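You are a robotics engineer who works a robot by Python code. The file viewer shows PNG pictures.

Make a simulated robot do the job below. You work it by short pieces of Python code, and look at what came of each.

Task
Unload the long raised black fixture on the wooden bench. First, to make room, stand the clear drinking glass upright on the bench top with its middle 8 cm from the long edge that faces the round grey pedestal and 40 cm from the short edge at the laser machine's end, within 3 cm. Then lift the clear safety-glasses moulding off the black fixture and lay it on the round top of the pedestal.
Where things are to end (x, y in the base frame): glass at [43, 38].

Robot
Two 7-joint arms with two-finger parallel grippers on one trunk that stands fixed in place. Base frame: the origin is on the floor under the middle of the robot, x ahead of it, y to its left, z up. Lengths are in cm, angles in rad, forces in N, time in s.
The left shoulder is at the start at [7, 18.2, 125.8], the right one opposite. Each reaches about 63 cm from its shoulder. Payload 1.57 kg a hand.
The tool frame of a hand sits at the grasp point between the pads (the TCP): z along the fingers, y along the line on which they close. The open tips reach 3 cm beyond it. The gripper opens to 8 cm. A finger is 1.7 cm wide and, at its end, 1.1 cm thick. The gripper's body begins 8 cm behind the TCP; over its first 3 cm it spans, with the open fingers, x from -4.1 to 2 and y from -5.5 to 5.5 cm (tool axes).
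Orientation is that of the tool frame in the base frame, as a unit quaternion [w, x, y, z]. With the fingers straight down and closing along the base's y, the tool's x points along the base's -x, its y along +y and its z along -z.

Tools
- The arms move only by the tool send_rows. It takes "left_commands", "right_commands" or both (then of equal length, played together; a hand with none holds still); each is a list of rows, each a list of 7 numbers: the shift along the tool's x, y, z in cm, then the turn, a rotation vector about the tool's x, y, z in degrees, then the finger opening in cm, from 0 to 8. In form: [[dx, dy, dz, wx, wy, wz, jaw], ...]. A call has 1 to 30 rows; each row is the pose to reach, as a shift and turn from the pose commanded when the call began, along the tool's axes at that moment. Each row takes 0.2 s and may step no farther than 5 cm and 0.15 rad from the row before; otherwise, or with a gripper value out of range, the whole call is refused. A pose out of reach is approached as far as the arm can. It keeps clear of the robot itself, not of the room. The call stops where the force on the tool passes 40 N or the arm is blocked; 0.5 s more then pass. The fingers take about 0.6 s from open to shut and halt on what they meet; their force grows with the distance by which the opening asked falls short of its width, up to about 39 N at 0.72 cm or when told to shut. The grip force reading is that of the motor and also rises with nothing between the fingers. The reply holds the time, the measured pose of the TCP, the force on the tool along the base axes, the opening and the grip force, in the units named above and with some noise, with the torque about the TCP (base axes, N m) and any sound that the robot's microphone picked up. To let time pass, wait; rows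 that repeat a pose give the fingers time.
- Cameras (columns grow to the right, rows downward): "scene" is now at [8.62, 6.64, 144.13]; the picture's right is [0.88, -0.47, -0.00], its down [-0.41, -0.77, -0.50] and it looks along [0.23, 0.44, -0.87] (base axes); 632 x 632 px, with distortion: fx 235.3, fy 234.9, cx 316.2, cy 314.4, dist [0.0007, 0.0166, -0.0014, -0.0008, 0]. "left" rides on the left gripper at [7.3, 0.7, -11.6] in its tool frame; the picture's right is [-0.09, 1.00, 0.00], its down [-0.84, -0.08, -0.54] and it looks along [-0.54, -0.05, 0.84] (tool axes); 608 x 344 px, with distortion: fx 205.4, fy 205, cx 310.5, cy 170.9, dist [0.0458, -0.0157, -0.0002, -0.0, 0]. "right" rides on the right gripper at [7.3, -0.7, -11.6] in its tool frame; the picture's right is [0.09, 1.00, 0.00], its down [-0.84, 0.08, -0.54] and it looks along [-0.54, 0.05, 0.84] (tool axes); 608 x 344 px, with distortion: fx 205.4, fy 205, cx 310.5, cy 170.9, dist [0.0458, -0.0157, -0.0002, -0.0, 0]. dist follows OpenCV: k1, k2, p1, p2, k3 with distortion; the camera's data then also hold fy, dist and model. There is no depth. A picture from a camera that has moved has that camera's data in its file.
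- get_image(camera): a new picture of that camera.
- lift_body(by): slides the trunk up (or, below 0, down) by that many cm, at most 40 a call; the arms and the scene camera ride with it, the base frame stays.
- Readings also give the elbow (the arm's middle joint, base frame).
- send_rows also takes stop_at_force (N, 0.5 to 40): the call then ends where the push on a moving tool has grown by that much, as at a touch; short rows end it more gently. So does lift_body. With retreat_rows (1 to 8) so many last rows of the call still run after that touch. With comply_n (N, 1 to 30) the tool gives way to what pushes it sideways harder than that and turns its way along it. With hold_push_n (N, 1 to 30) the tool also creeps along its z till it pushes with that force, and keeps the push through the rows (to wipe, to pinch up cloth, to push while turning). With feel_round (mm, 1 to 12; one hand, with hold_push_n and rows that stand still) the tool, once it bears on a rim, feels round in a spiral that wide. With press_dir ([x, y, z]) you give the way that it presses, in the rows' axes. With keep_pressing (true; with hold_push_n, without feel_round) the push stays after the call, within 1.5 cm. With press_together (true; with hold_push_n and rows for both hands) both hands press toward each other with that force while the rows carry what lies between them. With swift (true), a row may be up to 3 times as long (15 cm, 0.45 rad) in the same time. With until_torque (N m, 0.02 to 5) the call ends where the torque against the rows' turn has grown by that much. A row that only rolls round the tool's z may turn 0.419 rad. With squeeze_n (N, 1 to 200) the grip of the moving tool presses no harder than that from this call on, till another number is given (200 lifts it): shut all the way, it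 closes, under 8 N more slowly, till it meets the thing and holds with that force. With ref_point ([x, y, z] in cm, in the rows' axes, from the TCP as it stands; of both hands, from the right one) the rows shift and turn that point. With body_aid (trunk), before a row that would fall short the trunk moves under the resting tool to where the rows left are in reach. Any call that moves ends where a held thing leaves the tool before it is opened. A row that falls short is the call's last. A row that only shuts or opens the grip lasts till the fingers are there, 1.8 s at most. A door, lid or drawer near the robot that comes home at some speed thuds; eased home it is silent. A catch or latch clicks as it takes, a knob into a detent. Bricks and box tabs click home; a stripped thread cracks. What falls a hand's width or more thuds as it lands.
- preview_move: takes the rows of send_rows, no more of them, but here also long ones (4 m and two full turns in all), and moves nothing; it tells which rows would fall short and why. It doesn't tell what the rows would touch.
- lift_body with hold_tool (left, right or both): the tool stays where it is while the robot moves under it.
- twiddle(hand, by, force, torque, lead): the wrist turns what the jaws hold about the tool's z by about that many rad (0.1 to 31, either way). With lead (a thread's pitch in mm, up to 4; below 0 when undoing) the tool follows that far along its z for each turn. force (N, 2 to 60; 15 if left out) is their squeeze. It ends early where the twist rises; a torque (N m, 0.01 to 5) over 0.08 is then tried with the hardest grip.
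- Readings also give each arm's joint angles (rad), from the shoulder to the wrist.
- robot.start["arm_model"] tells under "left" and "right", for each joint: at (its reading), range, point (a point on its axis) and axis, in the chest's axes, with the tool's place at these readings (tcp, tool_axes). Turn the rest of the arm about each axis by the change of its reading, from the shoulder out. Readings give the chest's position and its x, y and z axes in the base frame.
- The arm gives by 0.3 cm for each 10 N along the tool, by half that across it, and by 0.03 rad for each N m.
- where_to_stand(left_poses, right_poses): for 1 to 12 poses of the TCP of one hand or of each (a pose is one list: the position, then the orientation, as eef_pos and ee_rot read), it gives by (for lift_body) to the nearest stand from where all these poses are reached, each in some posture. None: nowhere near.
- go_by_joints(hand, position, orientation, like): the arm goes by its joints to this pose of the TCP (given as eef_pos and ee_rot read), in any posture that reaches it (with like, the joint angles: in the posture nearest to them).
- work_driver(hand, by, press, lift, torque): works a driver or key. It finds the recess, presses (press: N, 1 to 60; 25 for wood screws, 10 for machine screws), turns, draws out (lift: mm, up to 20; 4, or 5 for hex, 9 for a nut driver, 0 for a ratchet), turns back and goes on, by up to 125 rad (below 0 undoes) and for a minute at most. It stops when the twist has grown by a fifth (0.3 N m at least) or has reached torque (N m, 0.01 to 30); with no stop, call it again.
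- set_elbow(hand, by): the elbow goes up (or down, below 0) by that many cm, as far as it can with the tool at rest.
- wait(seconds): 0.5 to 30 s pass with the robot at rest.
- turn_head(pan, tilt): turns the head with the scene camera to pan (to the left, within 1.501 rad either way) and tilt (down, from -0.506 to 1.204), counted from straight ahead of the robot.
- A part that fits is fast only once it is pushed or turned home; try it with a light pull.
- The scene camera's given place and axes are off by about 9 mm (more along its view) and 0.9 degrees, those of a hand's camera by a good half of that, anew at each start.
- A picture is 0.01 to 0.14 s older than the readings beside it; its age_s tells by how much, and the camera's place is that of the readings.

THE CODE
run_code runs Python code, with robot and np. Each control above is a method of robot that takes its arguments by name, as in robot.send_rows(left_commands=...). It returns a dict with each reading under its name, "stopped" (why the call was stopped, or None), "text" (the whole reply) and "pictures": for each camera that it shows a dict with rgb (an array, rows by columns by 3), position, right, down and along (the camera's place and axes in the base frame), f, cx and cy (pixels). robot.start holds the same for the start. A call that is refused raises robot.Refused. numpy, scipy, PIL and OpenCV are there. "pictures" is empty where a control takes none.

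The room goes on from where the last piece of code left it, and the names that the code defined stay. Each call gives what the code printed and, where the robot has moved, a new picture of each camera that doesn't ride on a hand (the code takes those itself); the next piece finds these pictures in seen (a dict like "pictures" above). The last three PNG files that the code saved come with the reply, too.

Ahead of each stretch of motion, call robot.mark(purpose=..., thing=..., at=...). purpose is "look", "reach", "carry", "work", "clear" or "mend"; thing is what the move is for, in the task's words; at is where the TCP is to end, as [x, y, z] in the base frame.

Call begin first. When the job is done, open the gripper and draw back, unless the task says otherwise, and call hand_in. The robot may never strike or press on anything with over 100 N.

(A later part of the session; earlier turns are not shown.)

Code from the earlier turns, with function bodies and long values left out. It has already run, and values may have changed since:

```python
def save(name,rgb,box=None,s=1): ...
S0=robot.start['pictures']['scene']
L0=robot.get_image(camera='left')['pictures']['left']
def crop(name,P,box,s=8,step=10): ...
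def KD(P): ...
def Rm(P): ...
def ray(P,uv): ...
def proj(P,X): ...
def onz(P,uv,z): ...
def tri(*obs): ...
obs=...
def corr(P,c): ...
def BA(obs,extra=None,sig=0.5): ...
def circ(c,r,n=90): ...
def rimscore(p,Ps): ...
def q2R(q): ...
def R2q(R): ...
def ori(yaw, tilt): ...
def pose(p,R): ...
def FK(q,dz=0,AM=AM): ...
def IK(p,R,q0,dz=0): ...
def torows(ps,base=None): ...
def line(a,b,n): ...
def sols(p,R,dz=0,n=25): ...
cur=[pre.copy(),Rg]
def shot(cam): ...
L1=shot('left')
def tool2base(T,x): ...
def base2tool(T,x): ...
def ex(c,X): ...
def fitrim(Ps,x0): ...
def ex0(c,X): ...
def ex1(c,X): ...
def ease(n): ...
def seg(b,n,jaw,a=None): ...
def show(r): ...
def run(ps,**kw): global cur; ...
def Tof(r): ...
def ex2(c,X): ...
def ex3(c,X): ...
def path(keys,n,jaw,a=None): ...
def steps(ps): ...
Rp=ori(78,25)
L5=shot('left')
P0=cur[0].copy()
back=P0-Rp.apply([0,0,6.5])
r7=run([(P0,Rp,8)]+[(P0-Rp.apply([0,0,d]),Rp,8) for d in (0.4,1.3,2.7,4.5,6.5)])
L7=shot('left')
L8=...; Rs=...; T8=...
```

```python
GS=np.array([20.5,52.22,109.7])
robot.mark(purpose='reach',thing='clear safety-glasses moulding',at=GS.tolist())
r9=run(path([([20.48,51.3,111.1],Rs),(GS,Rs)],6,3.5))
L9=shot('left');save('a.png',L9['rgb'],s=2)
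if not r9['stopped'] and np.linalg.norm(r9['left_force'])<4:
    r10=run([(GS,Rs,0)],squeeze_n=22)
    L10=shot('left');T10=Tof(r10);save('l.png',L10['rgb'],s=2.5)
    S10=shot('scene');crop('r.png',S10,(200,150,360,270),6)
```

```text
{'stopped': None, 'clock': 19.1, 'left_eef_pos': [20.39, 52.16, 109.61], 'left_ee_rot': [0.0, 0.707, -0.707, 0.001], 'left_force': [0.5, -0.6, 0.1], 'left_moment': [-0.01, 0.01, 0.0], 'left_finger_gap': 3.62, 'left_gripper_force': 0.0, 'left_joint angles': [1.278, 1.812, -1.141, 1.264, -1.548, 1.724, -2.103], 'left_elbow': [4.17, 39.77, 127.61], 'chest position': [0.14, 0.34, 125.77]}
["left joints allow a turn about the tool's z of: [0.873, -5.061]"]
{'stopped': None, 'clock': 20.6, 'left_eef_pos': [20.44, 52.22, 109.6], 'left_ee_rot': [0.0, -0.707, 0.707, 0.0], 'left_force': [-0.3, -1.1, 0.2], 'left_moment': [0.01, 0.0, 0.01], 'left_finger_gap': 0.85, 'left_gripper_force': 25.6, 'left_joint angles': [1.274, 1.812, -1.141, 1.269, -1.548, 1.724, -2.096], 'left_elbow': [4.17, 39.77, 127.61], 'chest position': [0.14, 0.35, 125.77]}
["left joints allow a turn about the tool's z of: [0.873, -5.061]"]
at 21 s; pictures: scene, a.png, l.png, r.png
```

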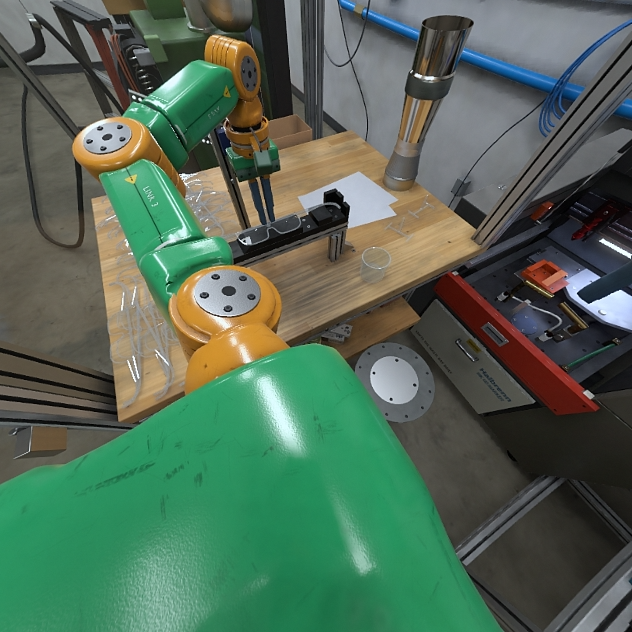

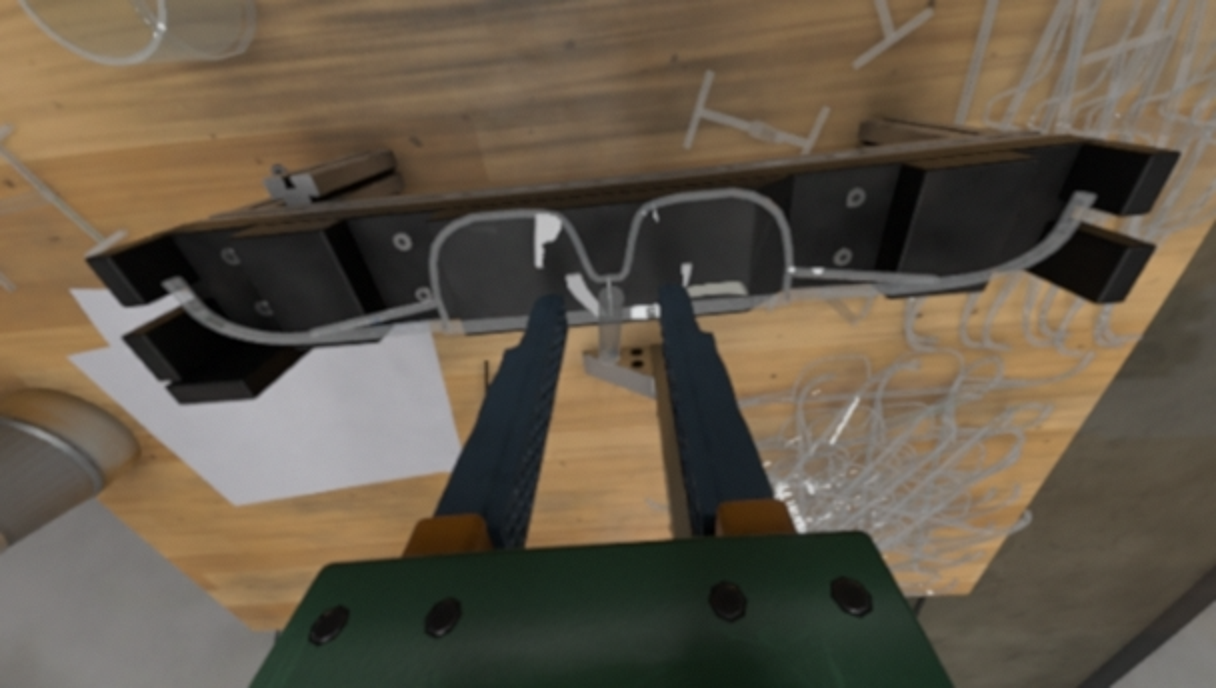

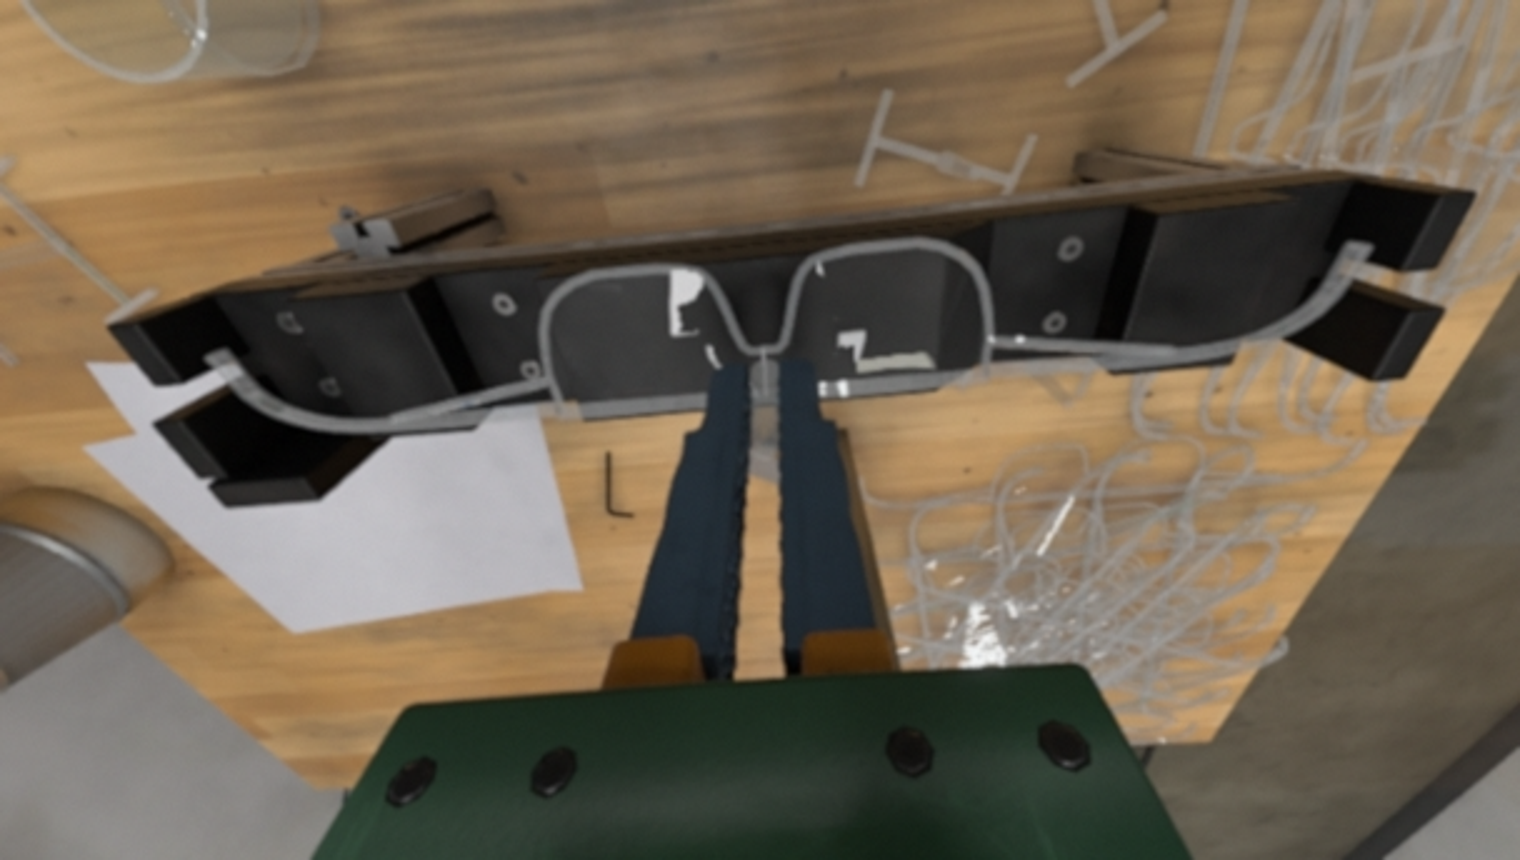

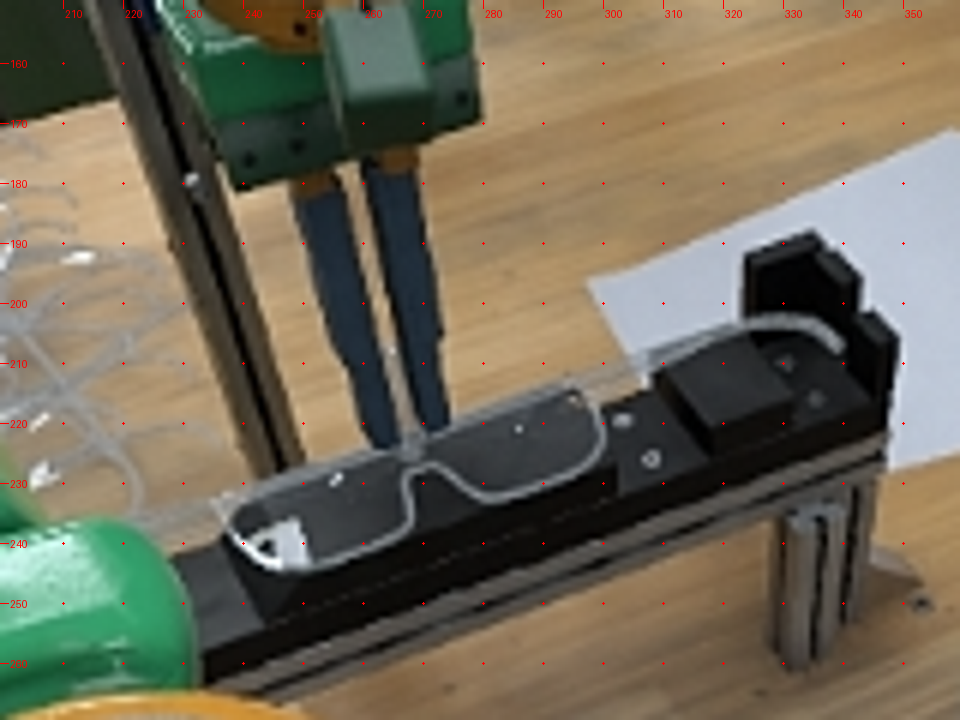

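```python
robot.mark(purpose='carry',thing='clear safety-glasses moulding',at=[39.3,13.5,72.5])
r11=run(seg((GS+[0,-0.3,3.9],Rs),5,0))
L11=shot('left');save('l.png',L11['rgb'],s=2.5)
carry2=path([([24,46.5,113.6],Rs),([33.5,35,112],Rs),([38.5,22,106],Rs),([39.3,14.5,97],Rs),([39.3,13.5,88],Rs)],20,0)
print(steps(carry2),robot.preview_move(left_commands=torows(carry2))['text'])
```

```text
{'stopped': None, 'clock': 22.0, 'left_eef_pos': [20.66, 51.89, 113.47], 'left_ee_rot': [0.0, -0.706, 0.708, 0.0], 'left_force': [-0.5, -0.2, -0.4], 'left_moment': [-0.01, -0.04, -0.02], 'left_finger_gap': 0.85, 'left_gripper_force': 25.0, 'left_joint angles': [1.288, 1.752, -0.922, 1.22, -1.656, 1.934, -2.103], 'left_elbow': [5.4, 40.06, 127.68], 'chest position': [0.14, 0.34, 125.77]}
["left joints allow a turn about the tool's z of: [0.873, -5.061]"]
(np.float64(3.752255235534984), 0.0) every row is in reach
at 22 s; pictures: scene, l.png
```

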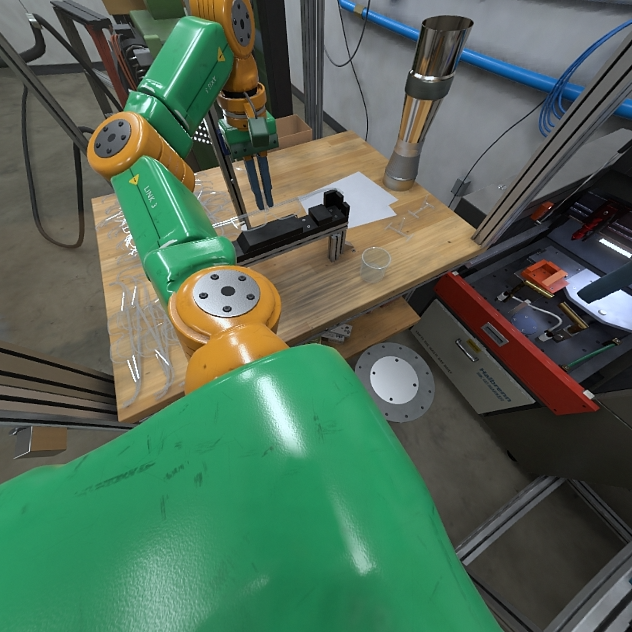

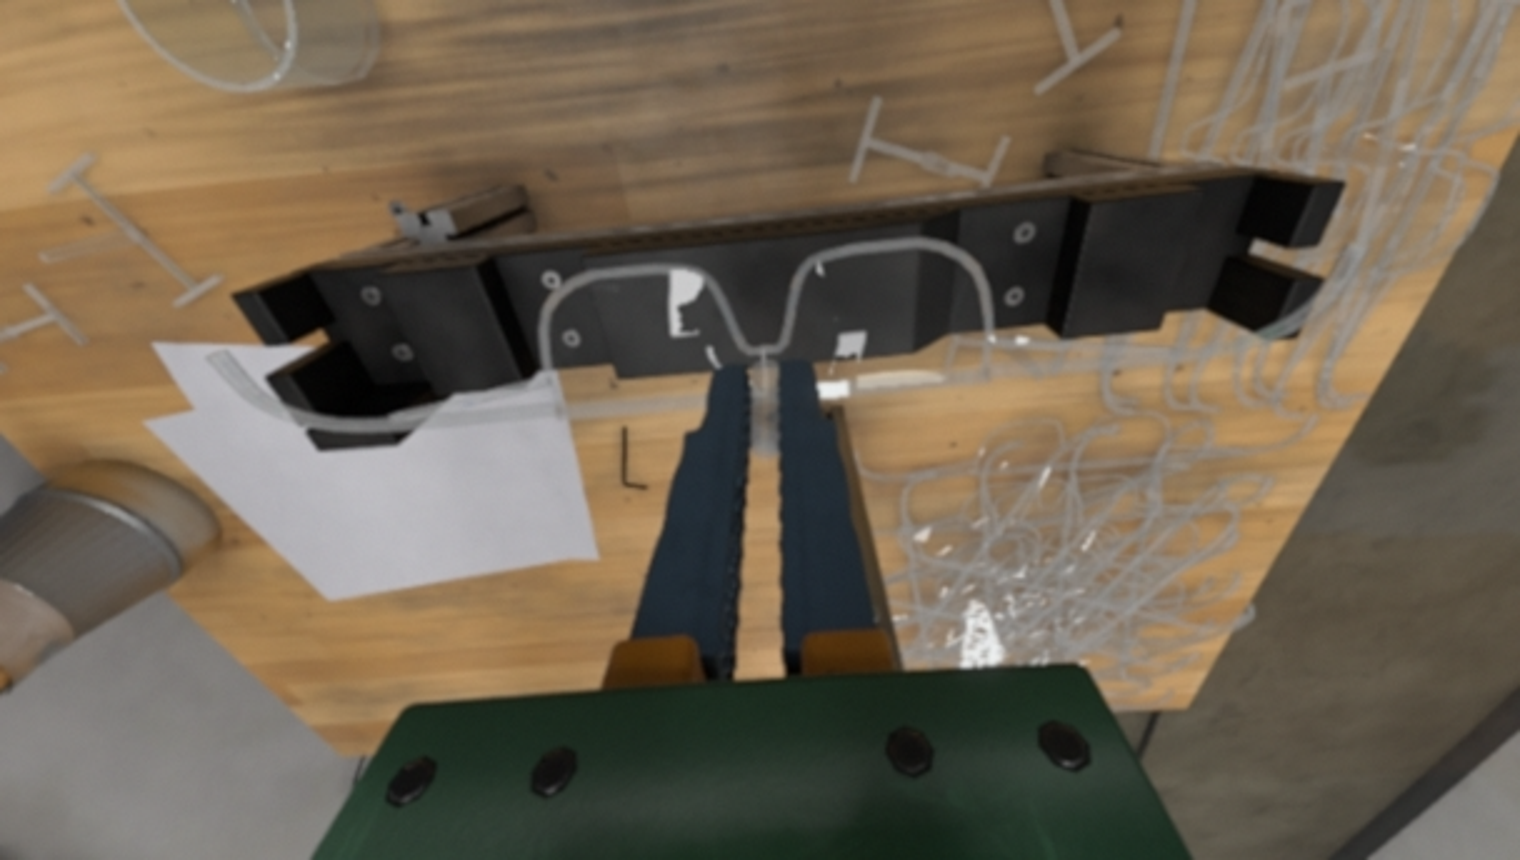

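```python
robot.mark(purpose='carry',thing='clear safety-glasses moulding',at=[39.3,13.5,72.5])
r12=run(carry2)
L12=shot('left');T12=Tof(r12);save('l.png',L12['rgb'],s=2.5)
R12=shot('right');save('r.png',R12['rgb'],s=2)
print(robot.preview_move(left_commands=torows([([39.3,13.5,71],Rs,0)]))['text'])
```

```text
{'stopped': None, 'clock': 26.4, 'left_eef_pos': [39.23, 13.57, 88.07], 'left_ee_rot': [0.0, -0.707, 0.707, 0.002], 'left_force': [0.2, 0.2, -0.3], 'left_moment': [0.01, 0.02, 0.02], 'left_finger_gap': 0.85, 'left_gripper_force': 25.6, 'left_joint angles': [1.019, 0.478, -1.443, 1.279, -2.009, 1.311, -0.744], 'left_elbow': [24.59, 26.05, 115.14], 'chest position': [0.34, 0.19, 125.78]}
["left joints allow a turn about the tool's z of: [2.269, -4.189]"]
left hand would fall short: row 1 (row 1: the arm is stretched; short by 6.6 cm and 0.0 rad; the last pose is in reach with the trunk moved by -15.0 cm; with body_aid the robot looks for a place from which the rows are in reach)
at 26 s; pictures: scene, l.png, r.png
```

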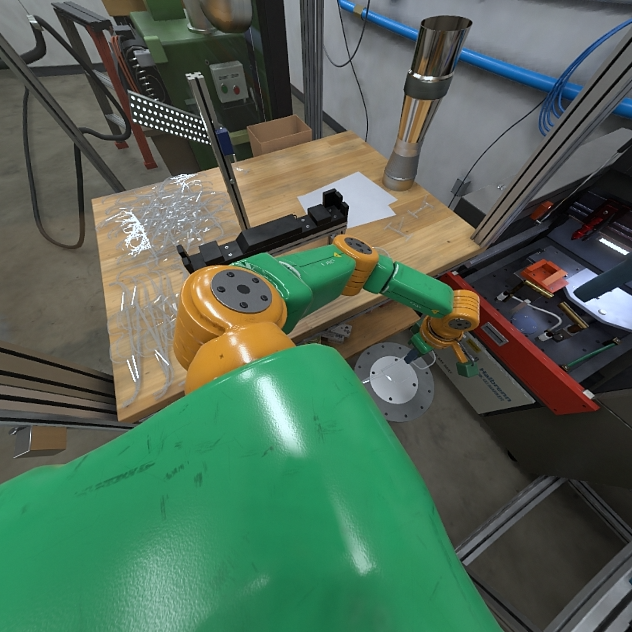

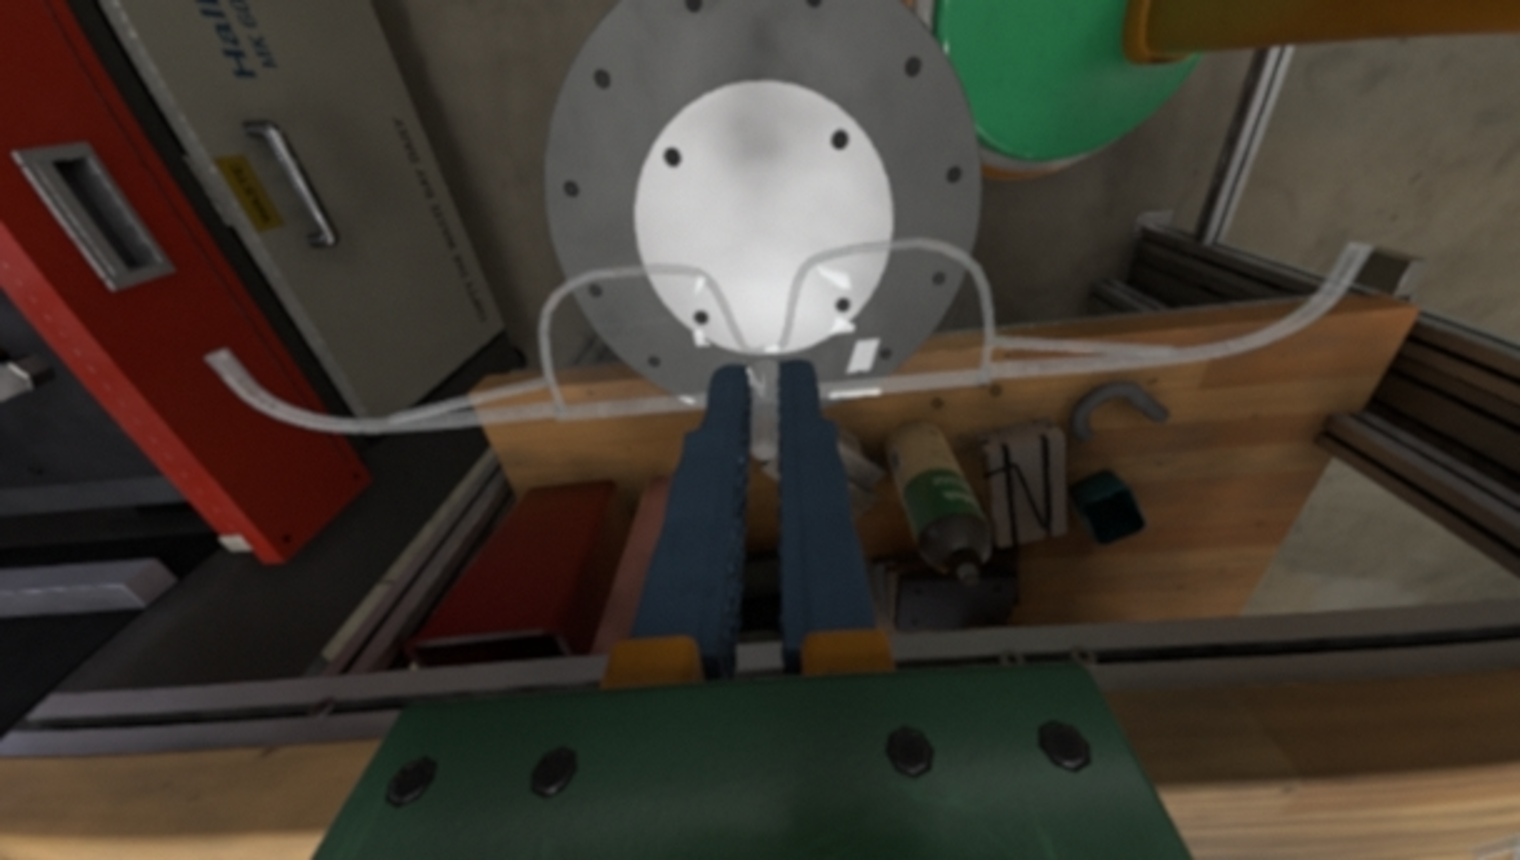

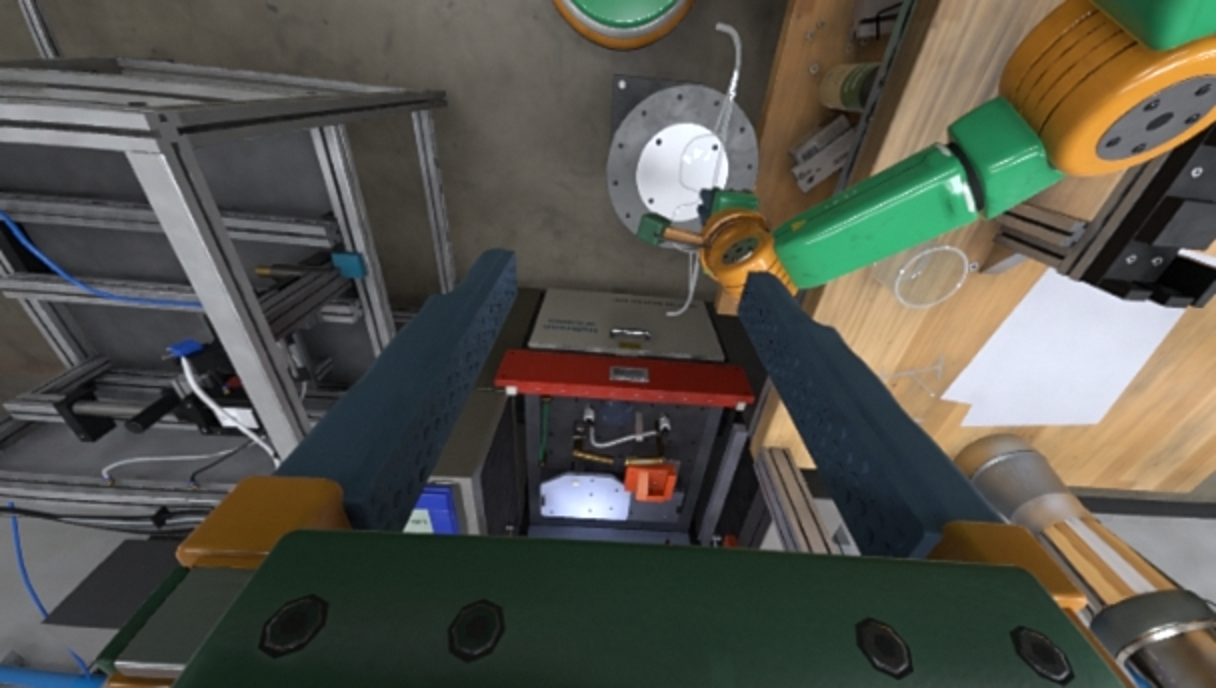

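```python
def dark(P,uv,w=5):
    g=P['rgb'].astype(float).mean(2);x,y=int(round(uv[0])),int(round(uv[1]))
    p=g[y-w:y+w+1,x-w:x+w+1];m=np.clip((p.max()+p.min())/2-p,0,None);Y,X_=np.mgrid[y-w:y+w+1,x-w:x+w+1]
    return ((m*X_).sum()/m.sum(),(m*Y).sum()/m.sum())
for k,uv in dict(h1=(840,139),h2=(843,304),h3=(701,317),h4=(672,157)).items():
    u=dark(L12,np.array(uv)/2.5-.5);obs[k].append((L12,u))
for e_ in (ex3,ex2):
    C,X,SD,s=BA(obs,e_,0.5)
    for k in('h1','h2','h3','h4','nose','knot2'): print(k,X[k].round(2),SD[k],[ (proj(corr(P,C),X[k])[0]-uv).round(1).tolist() for P,uv in obs[k]])
    PC=np.mean([X['h%d'%i] for i in(1,2,3,4)],0);print('ped',PC)
L12c=corr(L12,C)
print([onz(L12c,np.array(u)/2.5-.5,PC[2]).round(1) for u in[(545,190),(981,175),(635,220),(893,215)]])
q=np.array(r12['left_joint angles'])
for dz in(-12,-13):
    q_,e=IK(np.array([39.3,13.5,PC[2]+4]),Rs,q,dz);print(dz,q_,e,FK(q_,dz)[2][3])
```

```text
h1 [34.86  8.43 68.15] [0.069 0.068 0.351] [[-0.0, -0.1], [0.6, 0.1], [0.2, 0.2], [0.1, -0.3]]
h2 [34.87 17.43 68.28] [0.074 0.111 0.318] [[0.1, -0.2], [0.3, 0.1], [0.2, 0.2], [0.2, -0.3]]
h3 [43.88 17.34 68.42] [0.117 0.138 0.415] [[0.1, -0.1], [0.3, 0.3], [0.2, 0.1], [0.2, -0.3]]
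h4 [43.84  8.37 68.4 ] [0.133 0.078 0.545] [[0.0, -0.2], [0.4, 0.2], [0.3, 0.1], [0.1, -0.3]]
nose [ 20.37  51.46 105.53] [0.068 0.087 0.114] [[-0.9, 0.2], [-0.3, 1.1], [1.0, -0.1], [-0.7, 0.2]]
knot2 [20.18 54.45 90.13] [0.078 0.151 0.127] [[0.1, 0.0], [0.3, -0.2], [-0.4, -0.3]]
ped [39.359 12.892 68.315]
h1 [34.86  8.4  68.08] [0.07  0.066 0.349] [[-0.0, -0.1], [0.6, 0.1], [0.2, 0.2], [0.1, -0.3]]
h2 [34.87 17.39 68.18] [0.075 0.108 0.314] [[0.1, -0.2], [0.3, 0.0], [0.1, 0.2], [0.2, -0.2]]
h3 [43.86 17.31 68.32] [0.117 0.135 0.41 ] [[0.1, -0.1], [0.3, 0.3], [0.2, 0.1], [0.2, -0.2]]
h4 [43.81  8.34 68.39] [0.132 0.075 0.539] [[0.0, -0.1], [0.4, 0.2], [0.3, 0.0], [0.1, -0.3]]
nose [ 20.36  51.41 105.4 ] [0.068 0.083 0.103] [[-0.9, 0.2], [-0.3, 1.2], [1.0, 0.0], [-0.6, 0.2]]
knot2 [20.17 54.42 90.02] [0.078 0.151 0.121] [[0.1, -0.1], [0.3, -0.1], [-0.3, -0.4]]
ped [39.349 12.861 68.242]
[array([51.1,  9.4, 68.2]), array([27.3, 10.9, 68.2]), array([46.6, 11.3, 68.2]), array([32. , 12.4, 68.2])]
-12 [ 0.949  0.382 -1.461  1.057 -2.027  1.185 -0.838] 3.93208395809448e-05 [ 24.348  24.25  101.75 ]
-13 [ 0.966  0.408 -1.457  1.115 -2.024  1.217 -0.813] 2.708897175835865e-05 [ 24.427  24.798 101.158]
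at 26 s; pictures: none, as the robot has not moved
```

```python
robot.mark(purpose='carry',thing='clear safety-glasses moulding',at=[39.3,13.7,72.8])
r13=robot.lift_body(by=-13);show(r13)
cur=[cur[0]+[0,0,-13],Rs]
L13=shot('left');T13=Tof(r13);save('l.png',L13['rgb'],s=2.5)
```

```text
{'stopped': None, 'clock': 28.5, 'left_eef_pos': [39.27, 13.54, 75.16], 'left_ee_rot': [0.0, -0.707, 0.707, 0.0], 'left_force': [0.6, -0.5, -0.5], 'left_moment': [-0.02, 0.0, 0.03], 'left_finger_gap': 0.85, 'left_gripper_force': 26.2, 'left_joint angles': [1.018, 0.48, -1.44, 1.285, -2.011, 1.311, -0.74], 'left_elbow': [24.45, 26.26, 102.34], 'chest position': [0.31, 0.08, 112.75]}
at 28 s; pictures: scene, l.png
```

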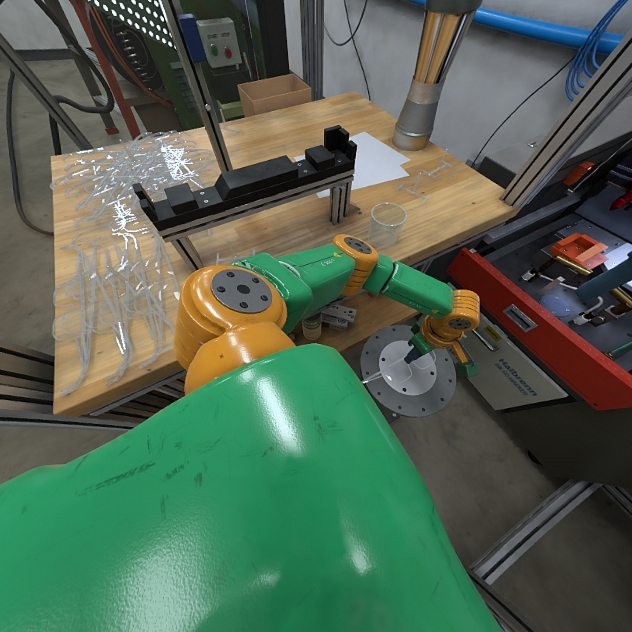

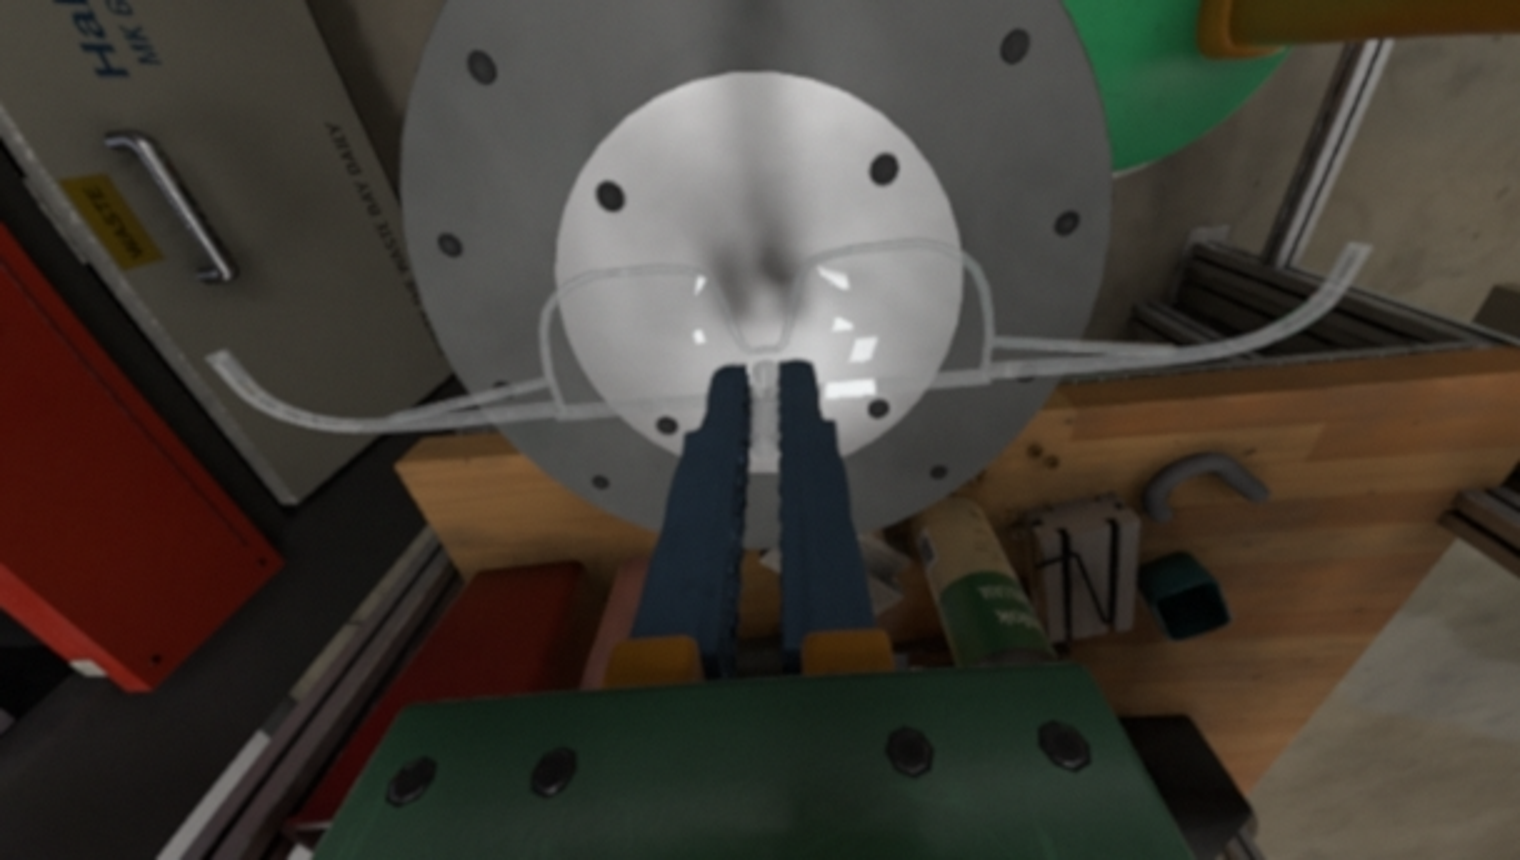

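```python
for k,uv in dict(h1=(884,168),h2=(878,408),h3=(667,425),h4=(610,196)).items():
    obs[k].append((L13,dark(L13,np.array(uv)/2.5-.5,8 if k in('h1','h4') else 5)))
C,X,SD,s=BA(obs,ex2,0.5)
PC=np.mean([X['h%d'%i] for i in(1,2,3,4)],0);print('ped',PC,'nose',X['nose'],'ttip',X['ttip'])
zt=PC[2]+4.5
assert 71.5<zt<74
zs=[75-(75-zt-0.8)*f for f in(0.35,0.7,1)]+list(zt+0.8-0.2*np.arange(1,9))
ps=[([PC[0],13.5+min(1,(i+1)/3)*0.2,z],Rs,0) for i,z in enumerate(zs)]
r14=run(ps,stop_at_force=2.5)
L14=shot('left');save('l.png',L14['rgb'],s=2.5)
```

```text
ped [39.372 12.875 67.961] nose [ 20.352  51.431 105.402] ttip [ 38.087  49.802 105.379]
{'stopped': "stopped in row 9 (left hand): the force on the tool changed by as much as was asked; the commanded pose now lies on the row's line, as far along as the tool got", 'clock': 30.9, 'left_eef_pos': [39.28, 13.86, 72.7], 'left_ee_rot': [0.0, -0.707, 0.707, 0.0], 'left_force': [-0.6, 0.3, 0.3], 'left_moment': [0.02, 0.02, 0.0], 'left_finger_gap': 0.85, 'left_gripper_force': 25.2, 'left_joint angles': [0.974, 0.433, -1.456, 1.168, -2.028, 1.236, -0.791], 'left_elbow': [24.14, 25.45, 101.48], 'chest position': [0.34, 0.06, 112.75]}
["left joints allow a turn about the tool's z of: [2.269, -4.189]", "stopped in row 9 (left hand): the force on the tool changed by as much as was asked; the commanded pose now lies on the row's line, as far along as the tool got"]
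at 31 s; pictures: scene, l.png
```

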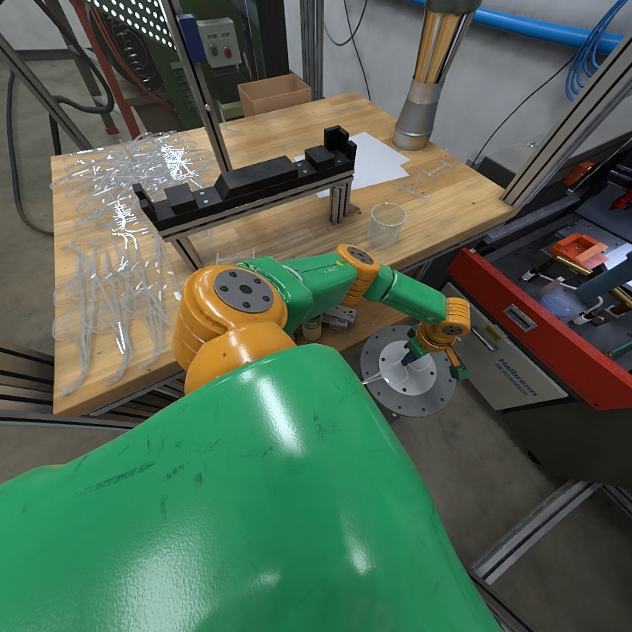

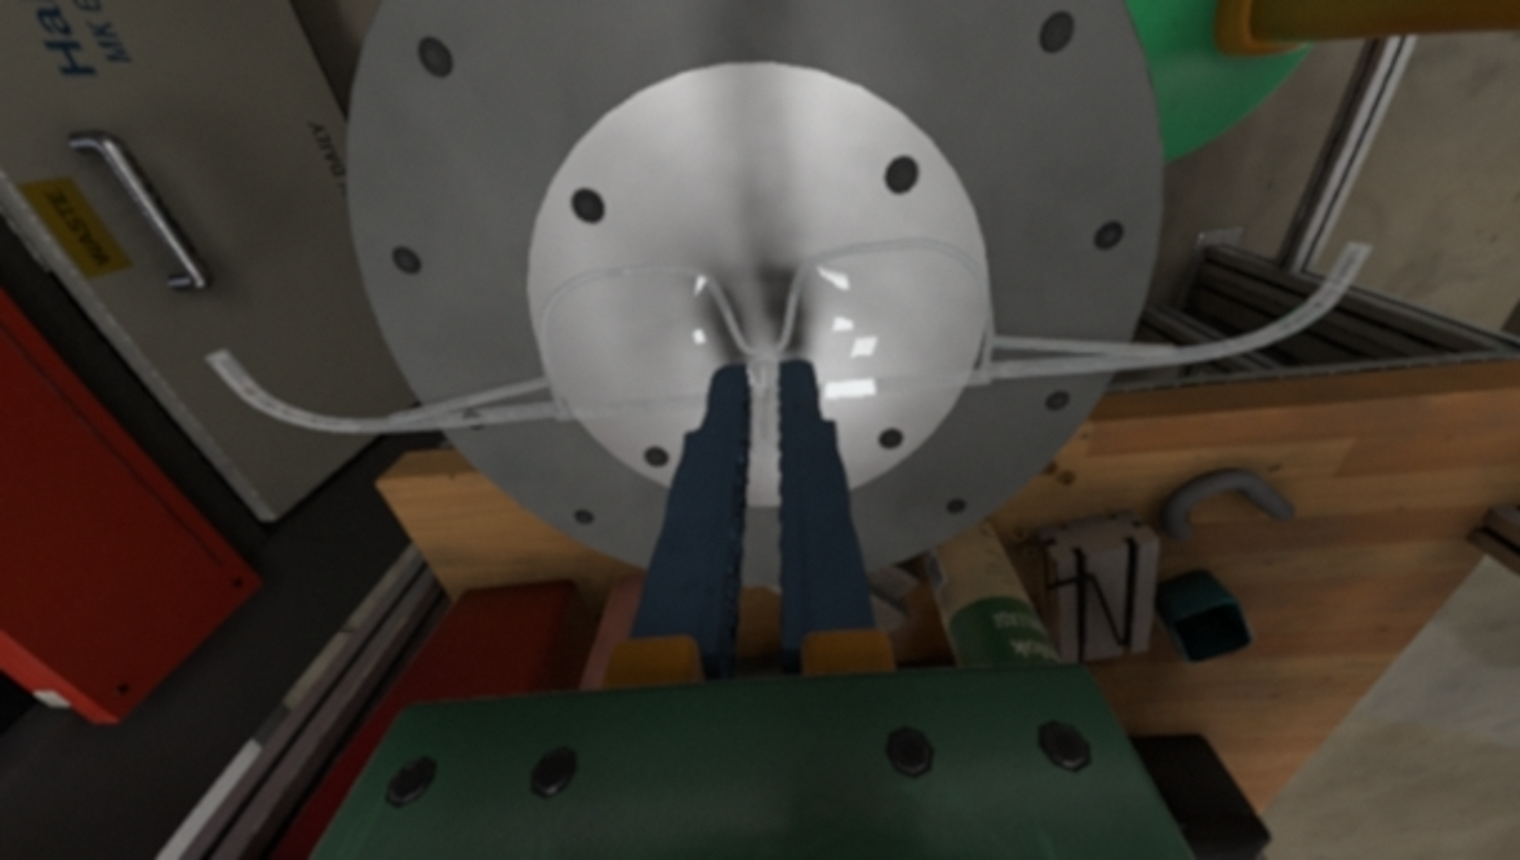

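```python
P1=cur[0].copy();R1=cur[1]
robot.mark(purpose='clear',thing='clear safety-glasses moulding',at=(P1+[0,0,12]).tolist())
r15=run([(P1,R1,4)]+seg((P1+[0,0,12],R1),7,4))
L15=shot('left');save('l.png',L15['rgb'],s=2.5)
R15=shot('right');save('r.png',R15['rgb'],s=2.5)
S15=shot('scene');save('a.png',S15['rgb'],(40,80,530,430),2.8)
print(fitrim([corr(P,C) for P in(S15,L7,R12)],[43.2,38.4,96.7,3.6]))
```

```text
{'stopped': None, 'clock': 33.1, 'left_eef_pos': [39.22, 13.7, 84.65], 'left_ee_rot': [0.0, -0.707, 0.707, -0.001], 'left_force': [0.8, -0.1, -0.2], 'left_moment': [-0.02, 0.0, 0.0], 'left_finger_gap': 4.07, 'left_gripper_force': 0.1, 'left_joint angles': [1.208, 0.592, -1.354, 1.557, -1.873, 1.573, -0.639], 'left_elbow': [25.31, 28.7, 106.18], 'chest position': [0.31, 0.06, 112.76]}
["left joints allow a turn about the tool's z of: [2.269, -3.84]"]
(array([42.92 , 38.091, 96.703,  3.536]), np.float64(-397.8558746399103))
at 33 s; pictures: scene, l.png, r.png, a.png
```

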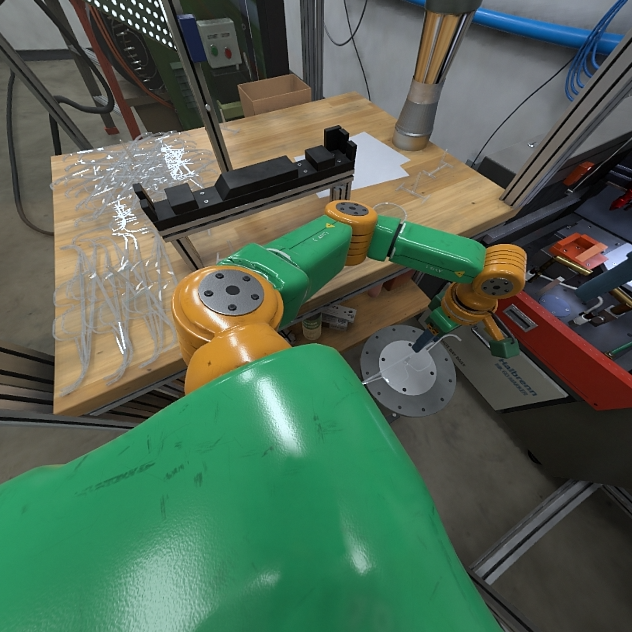

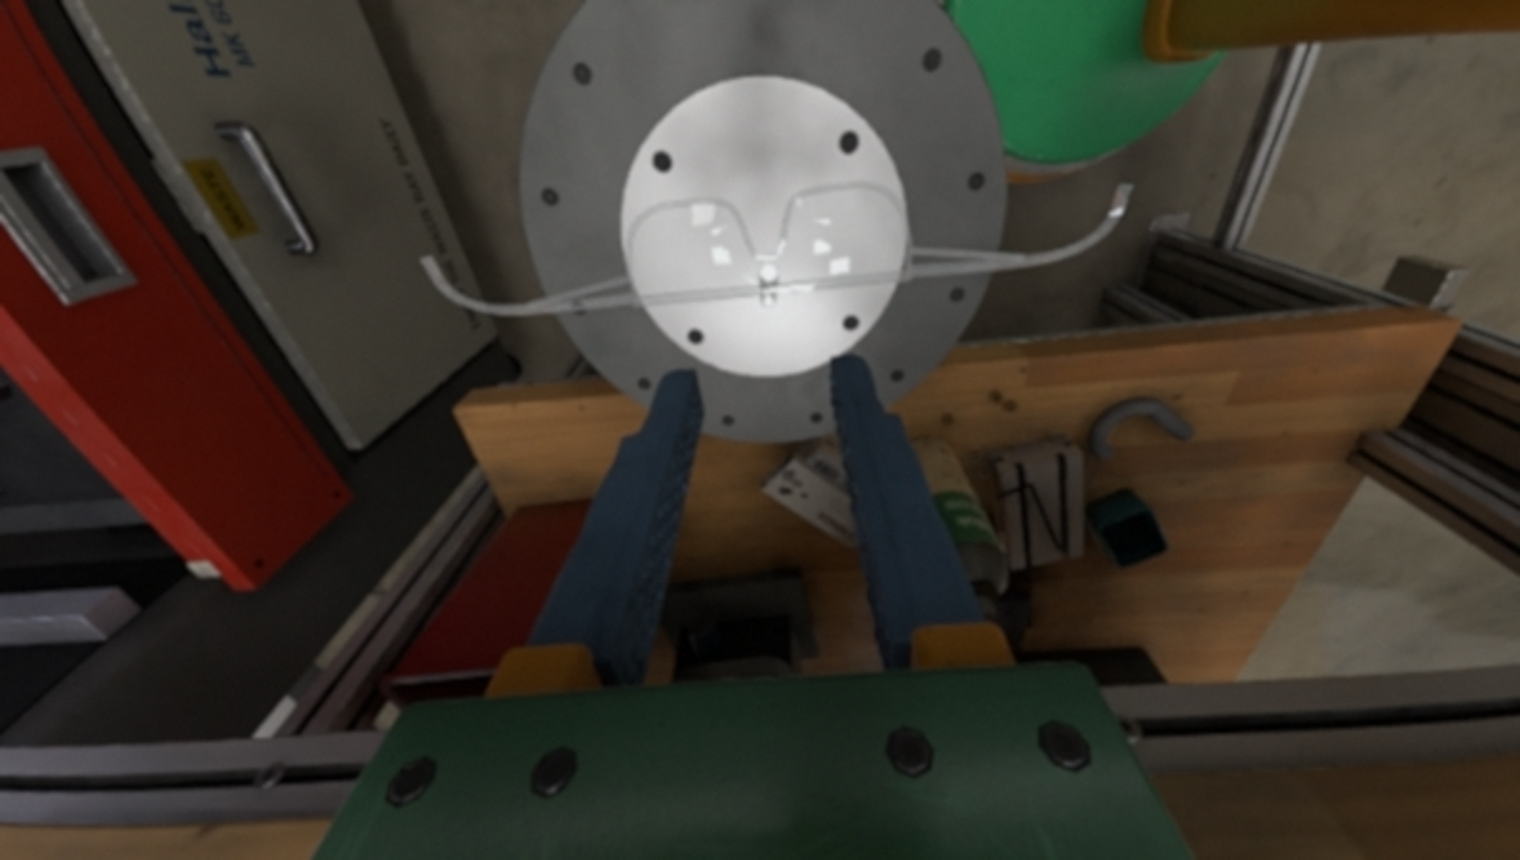

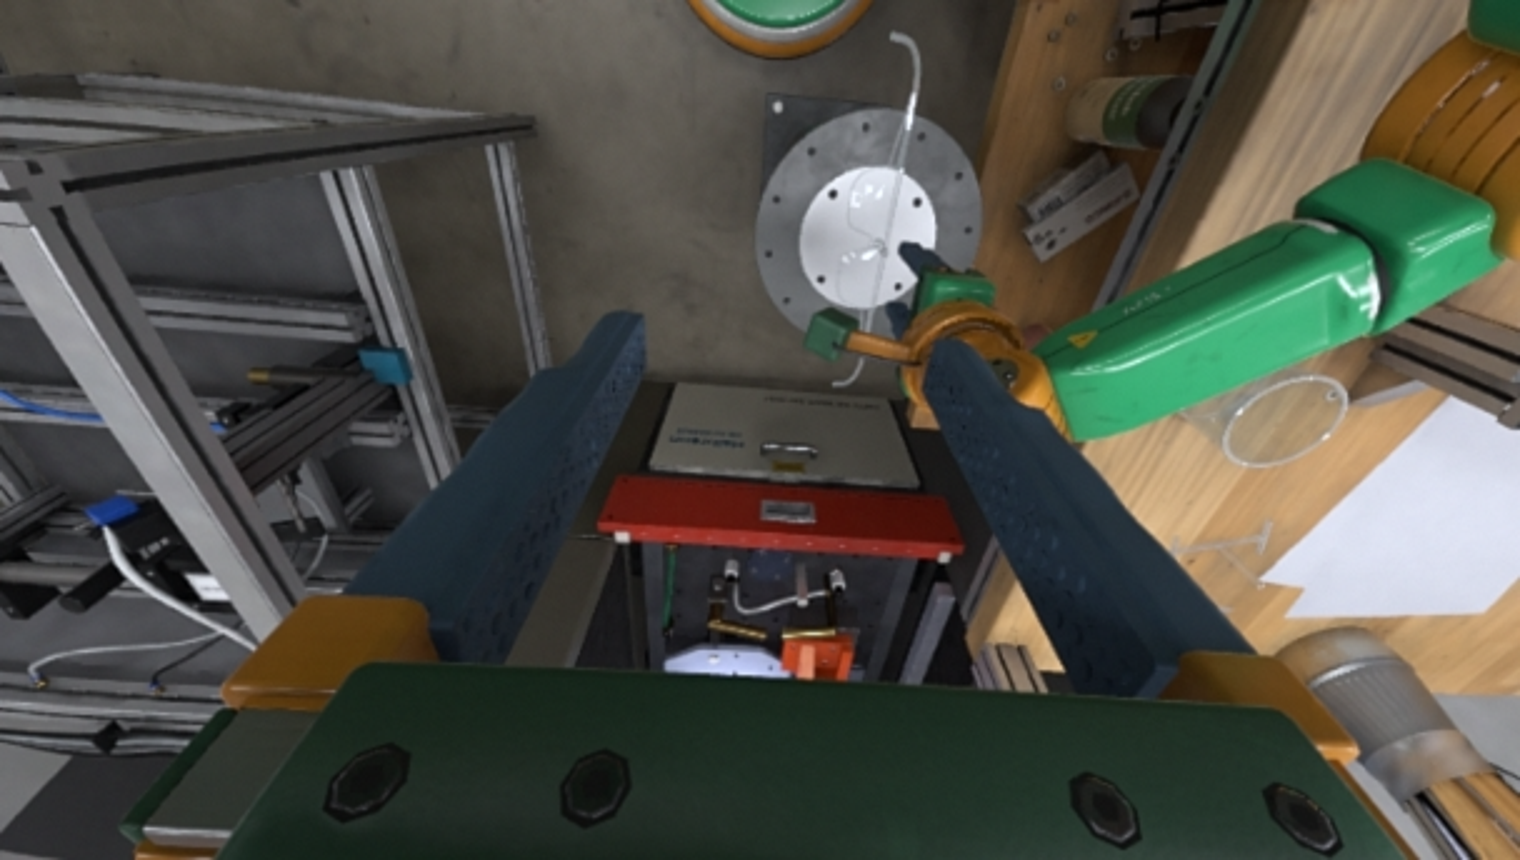

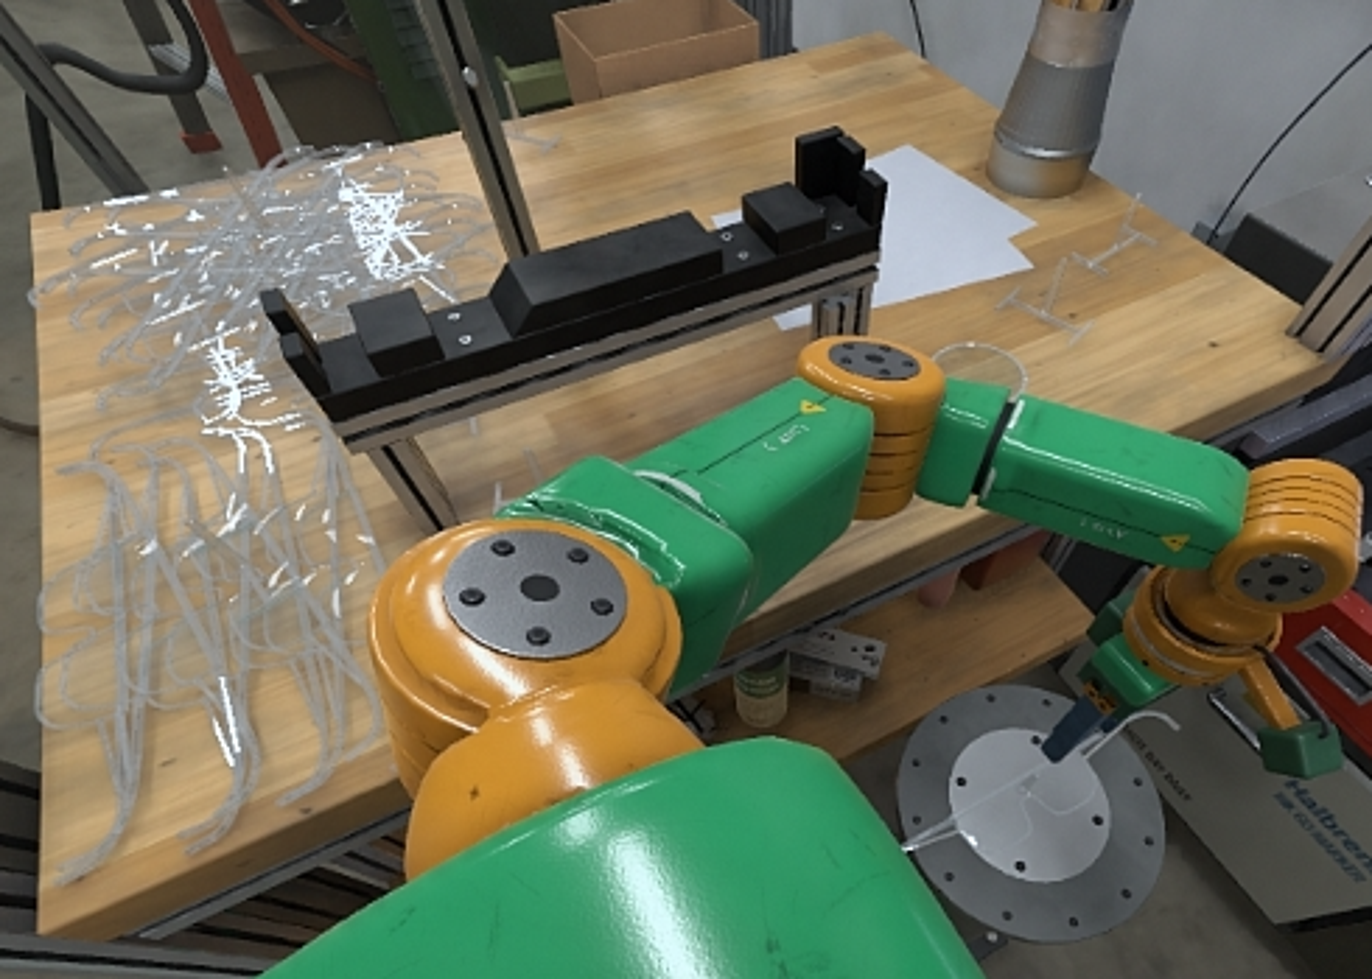

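Request:
hand_in()

```text
Handed in.
```

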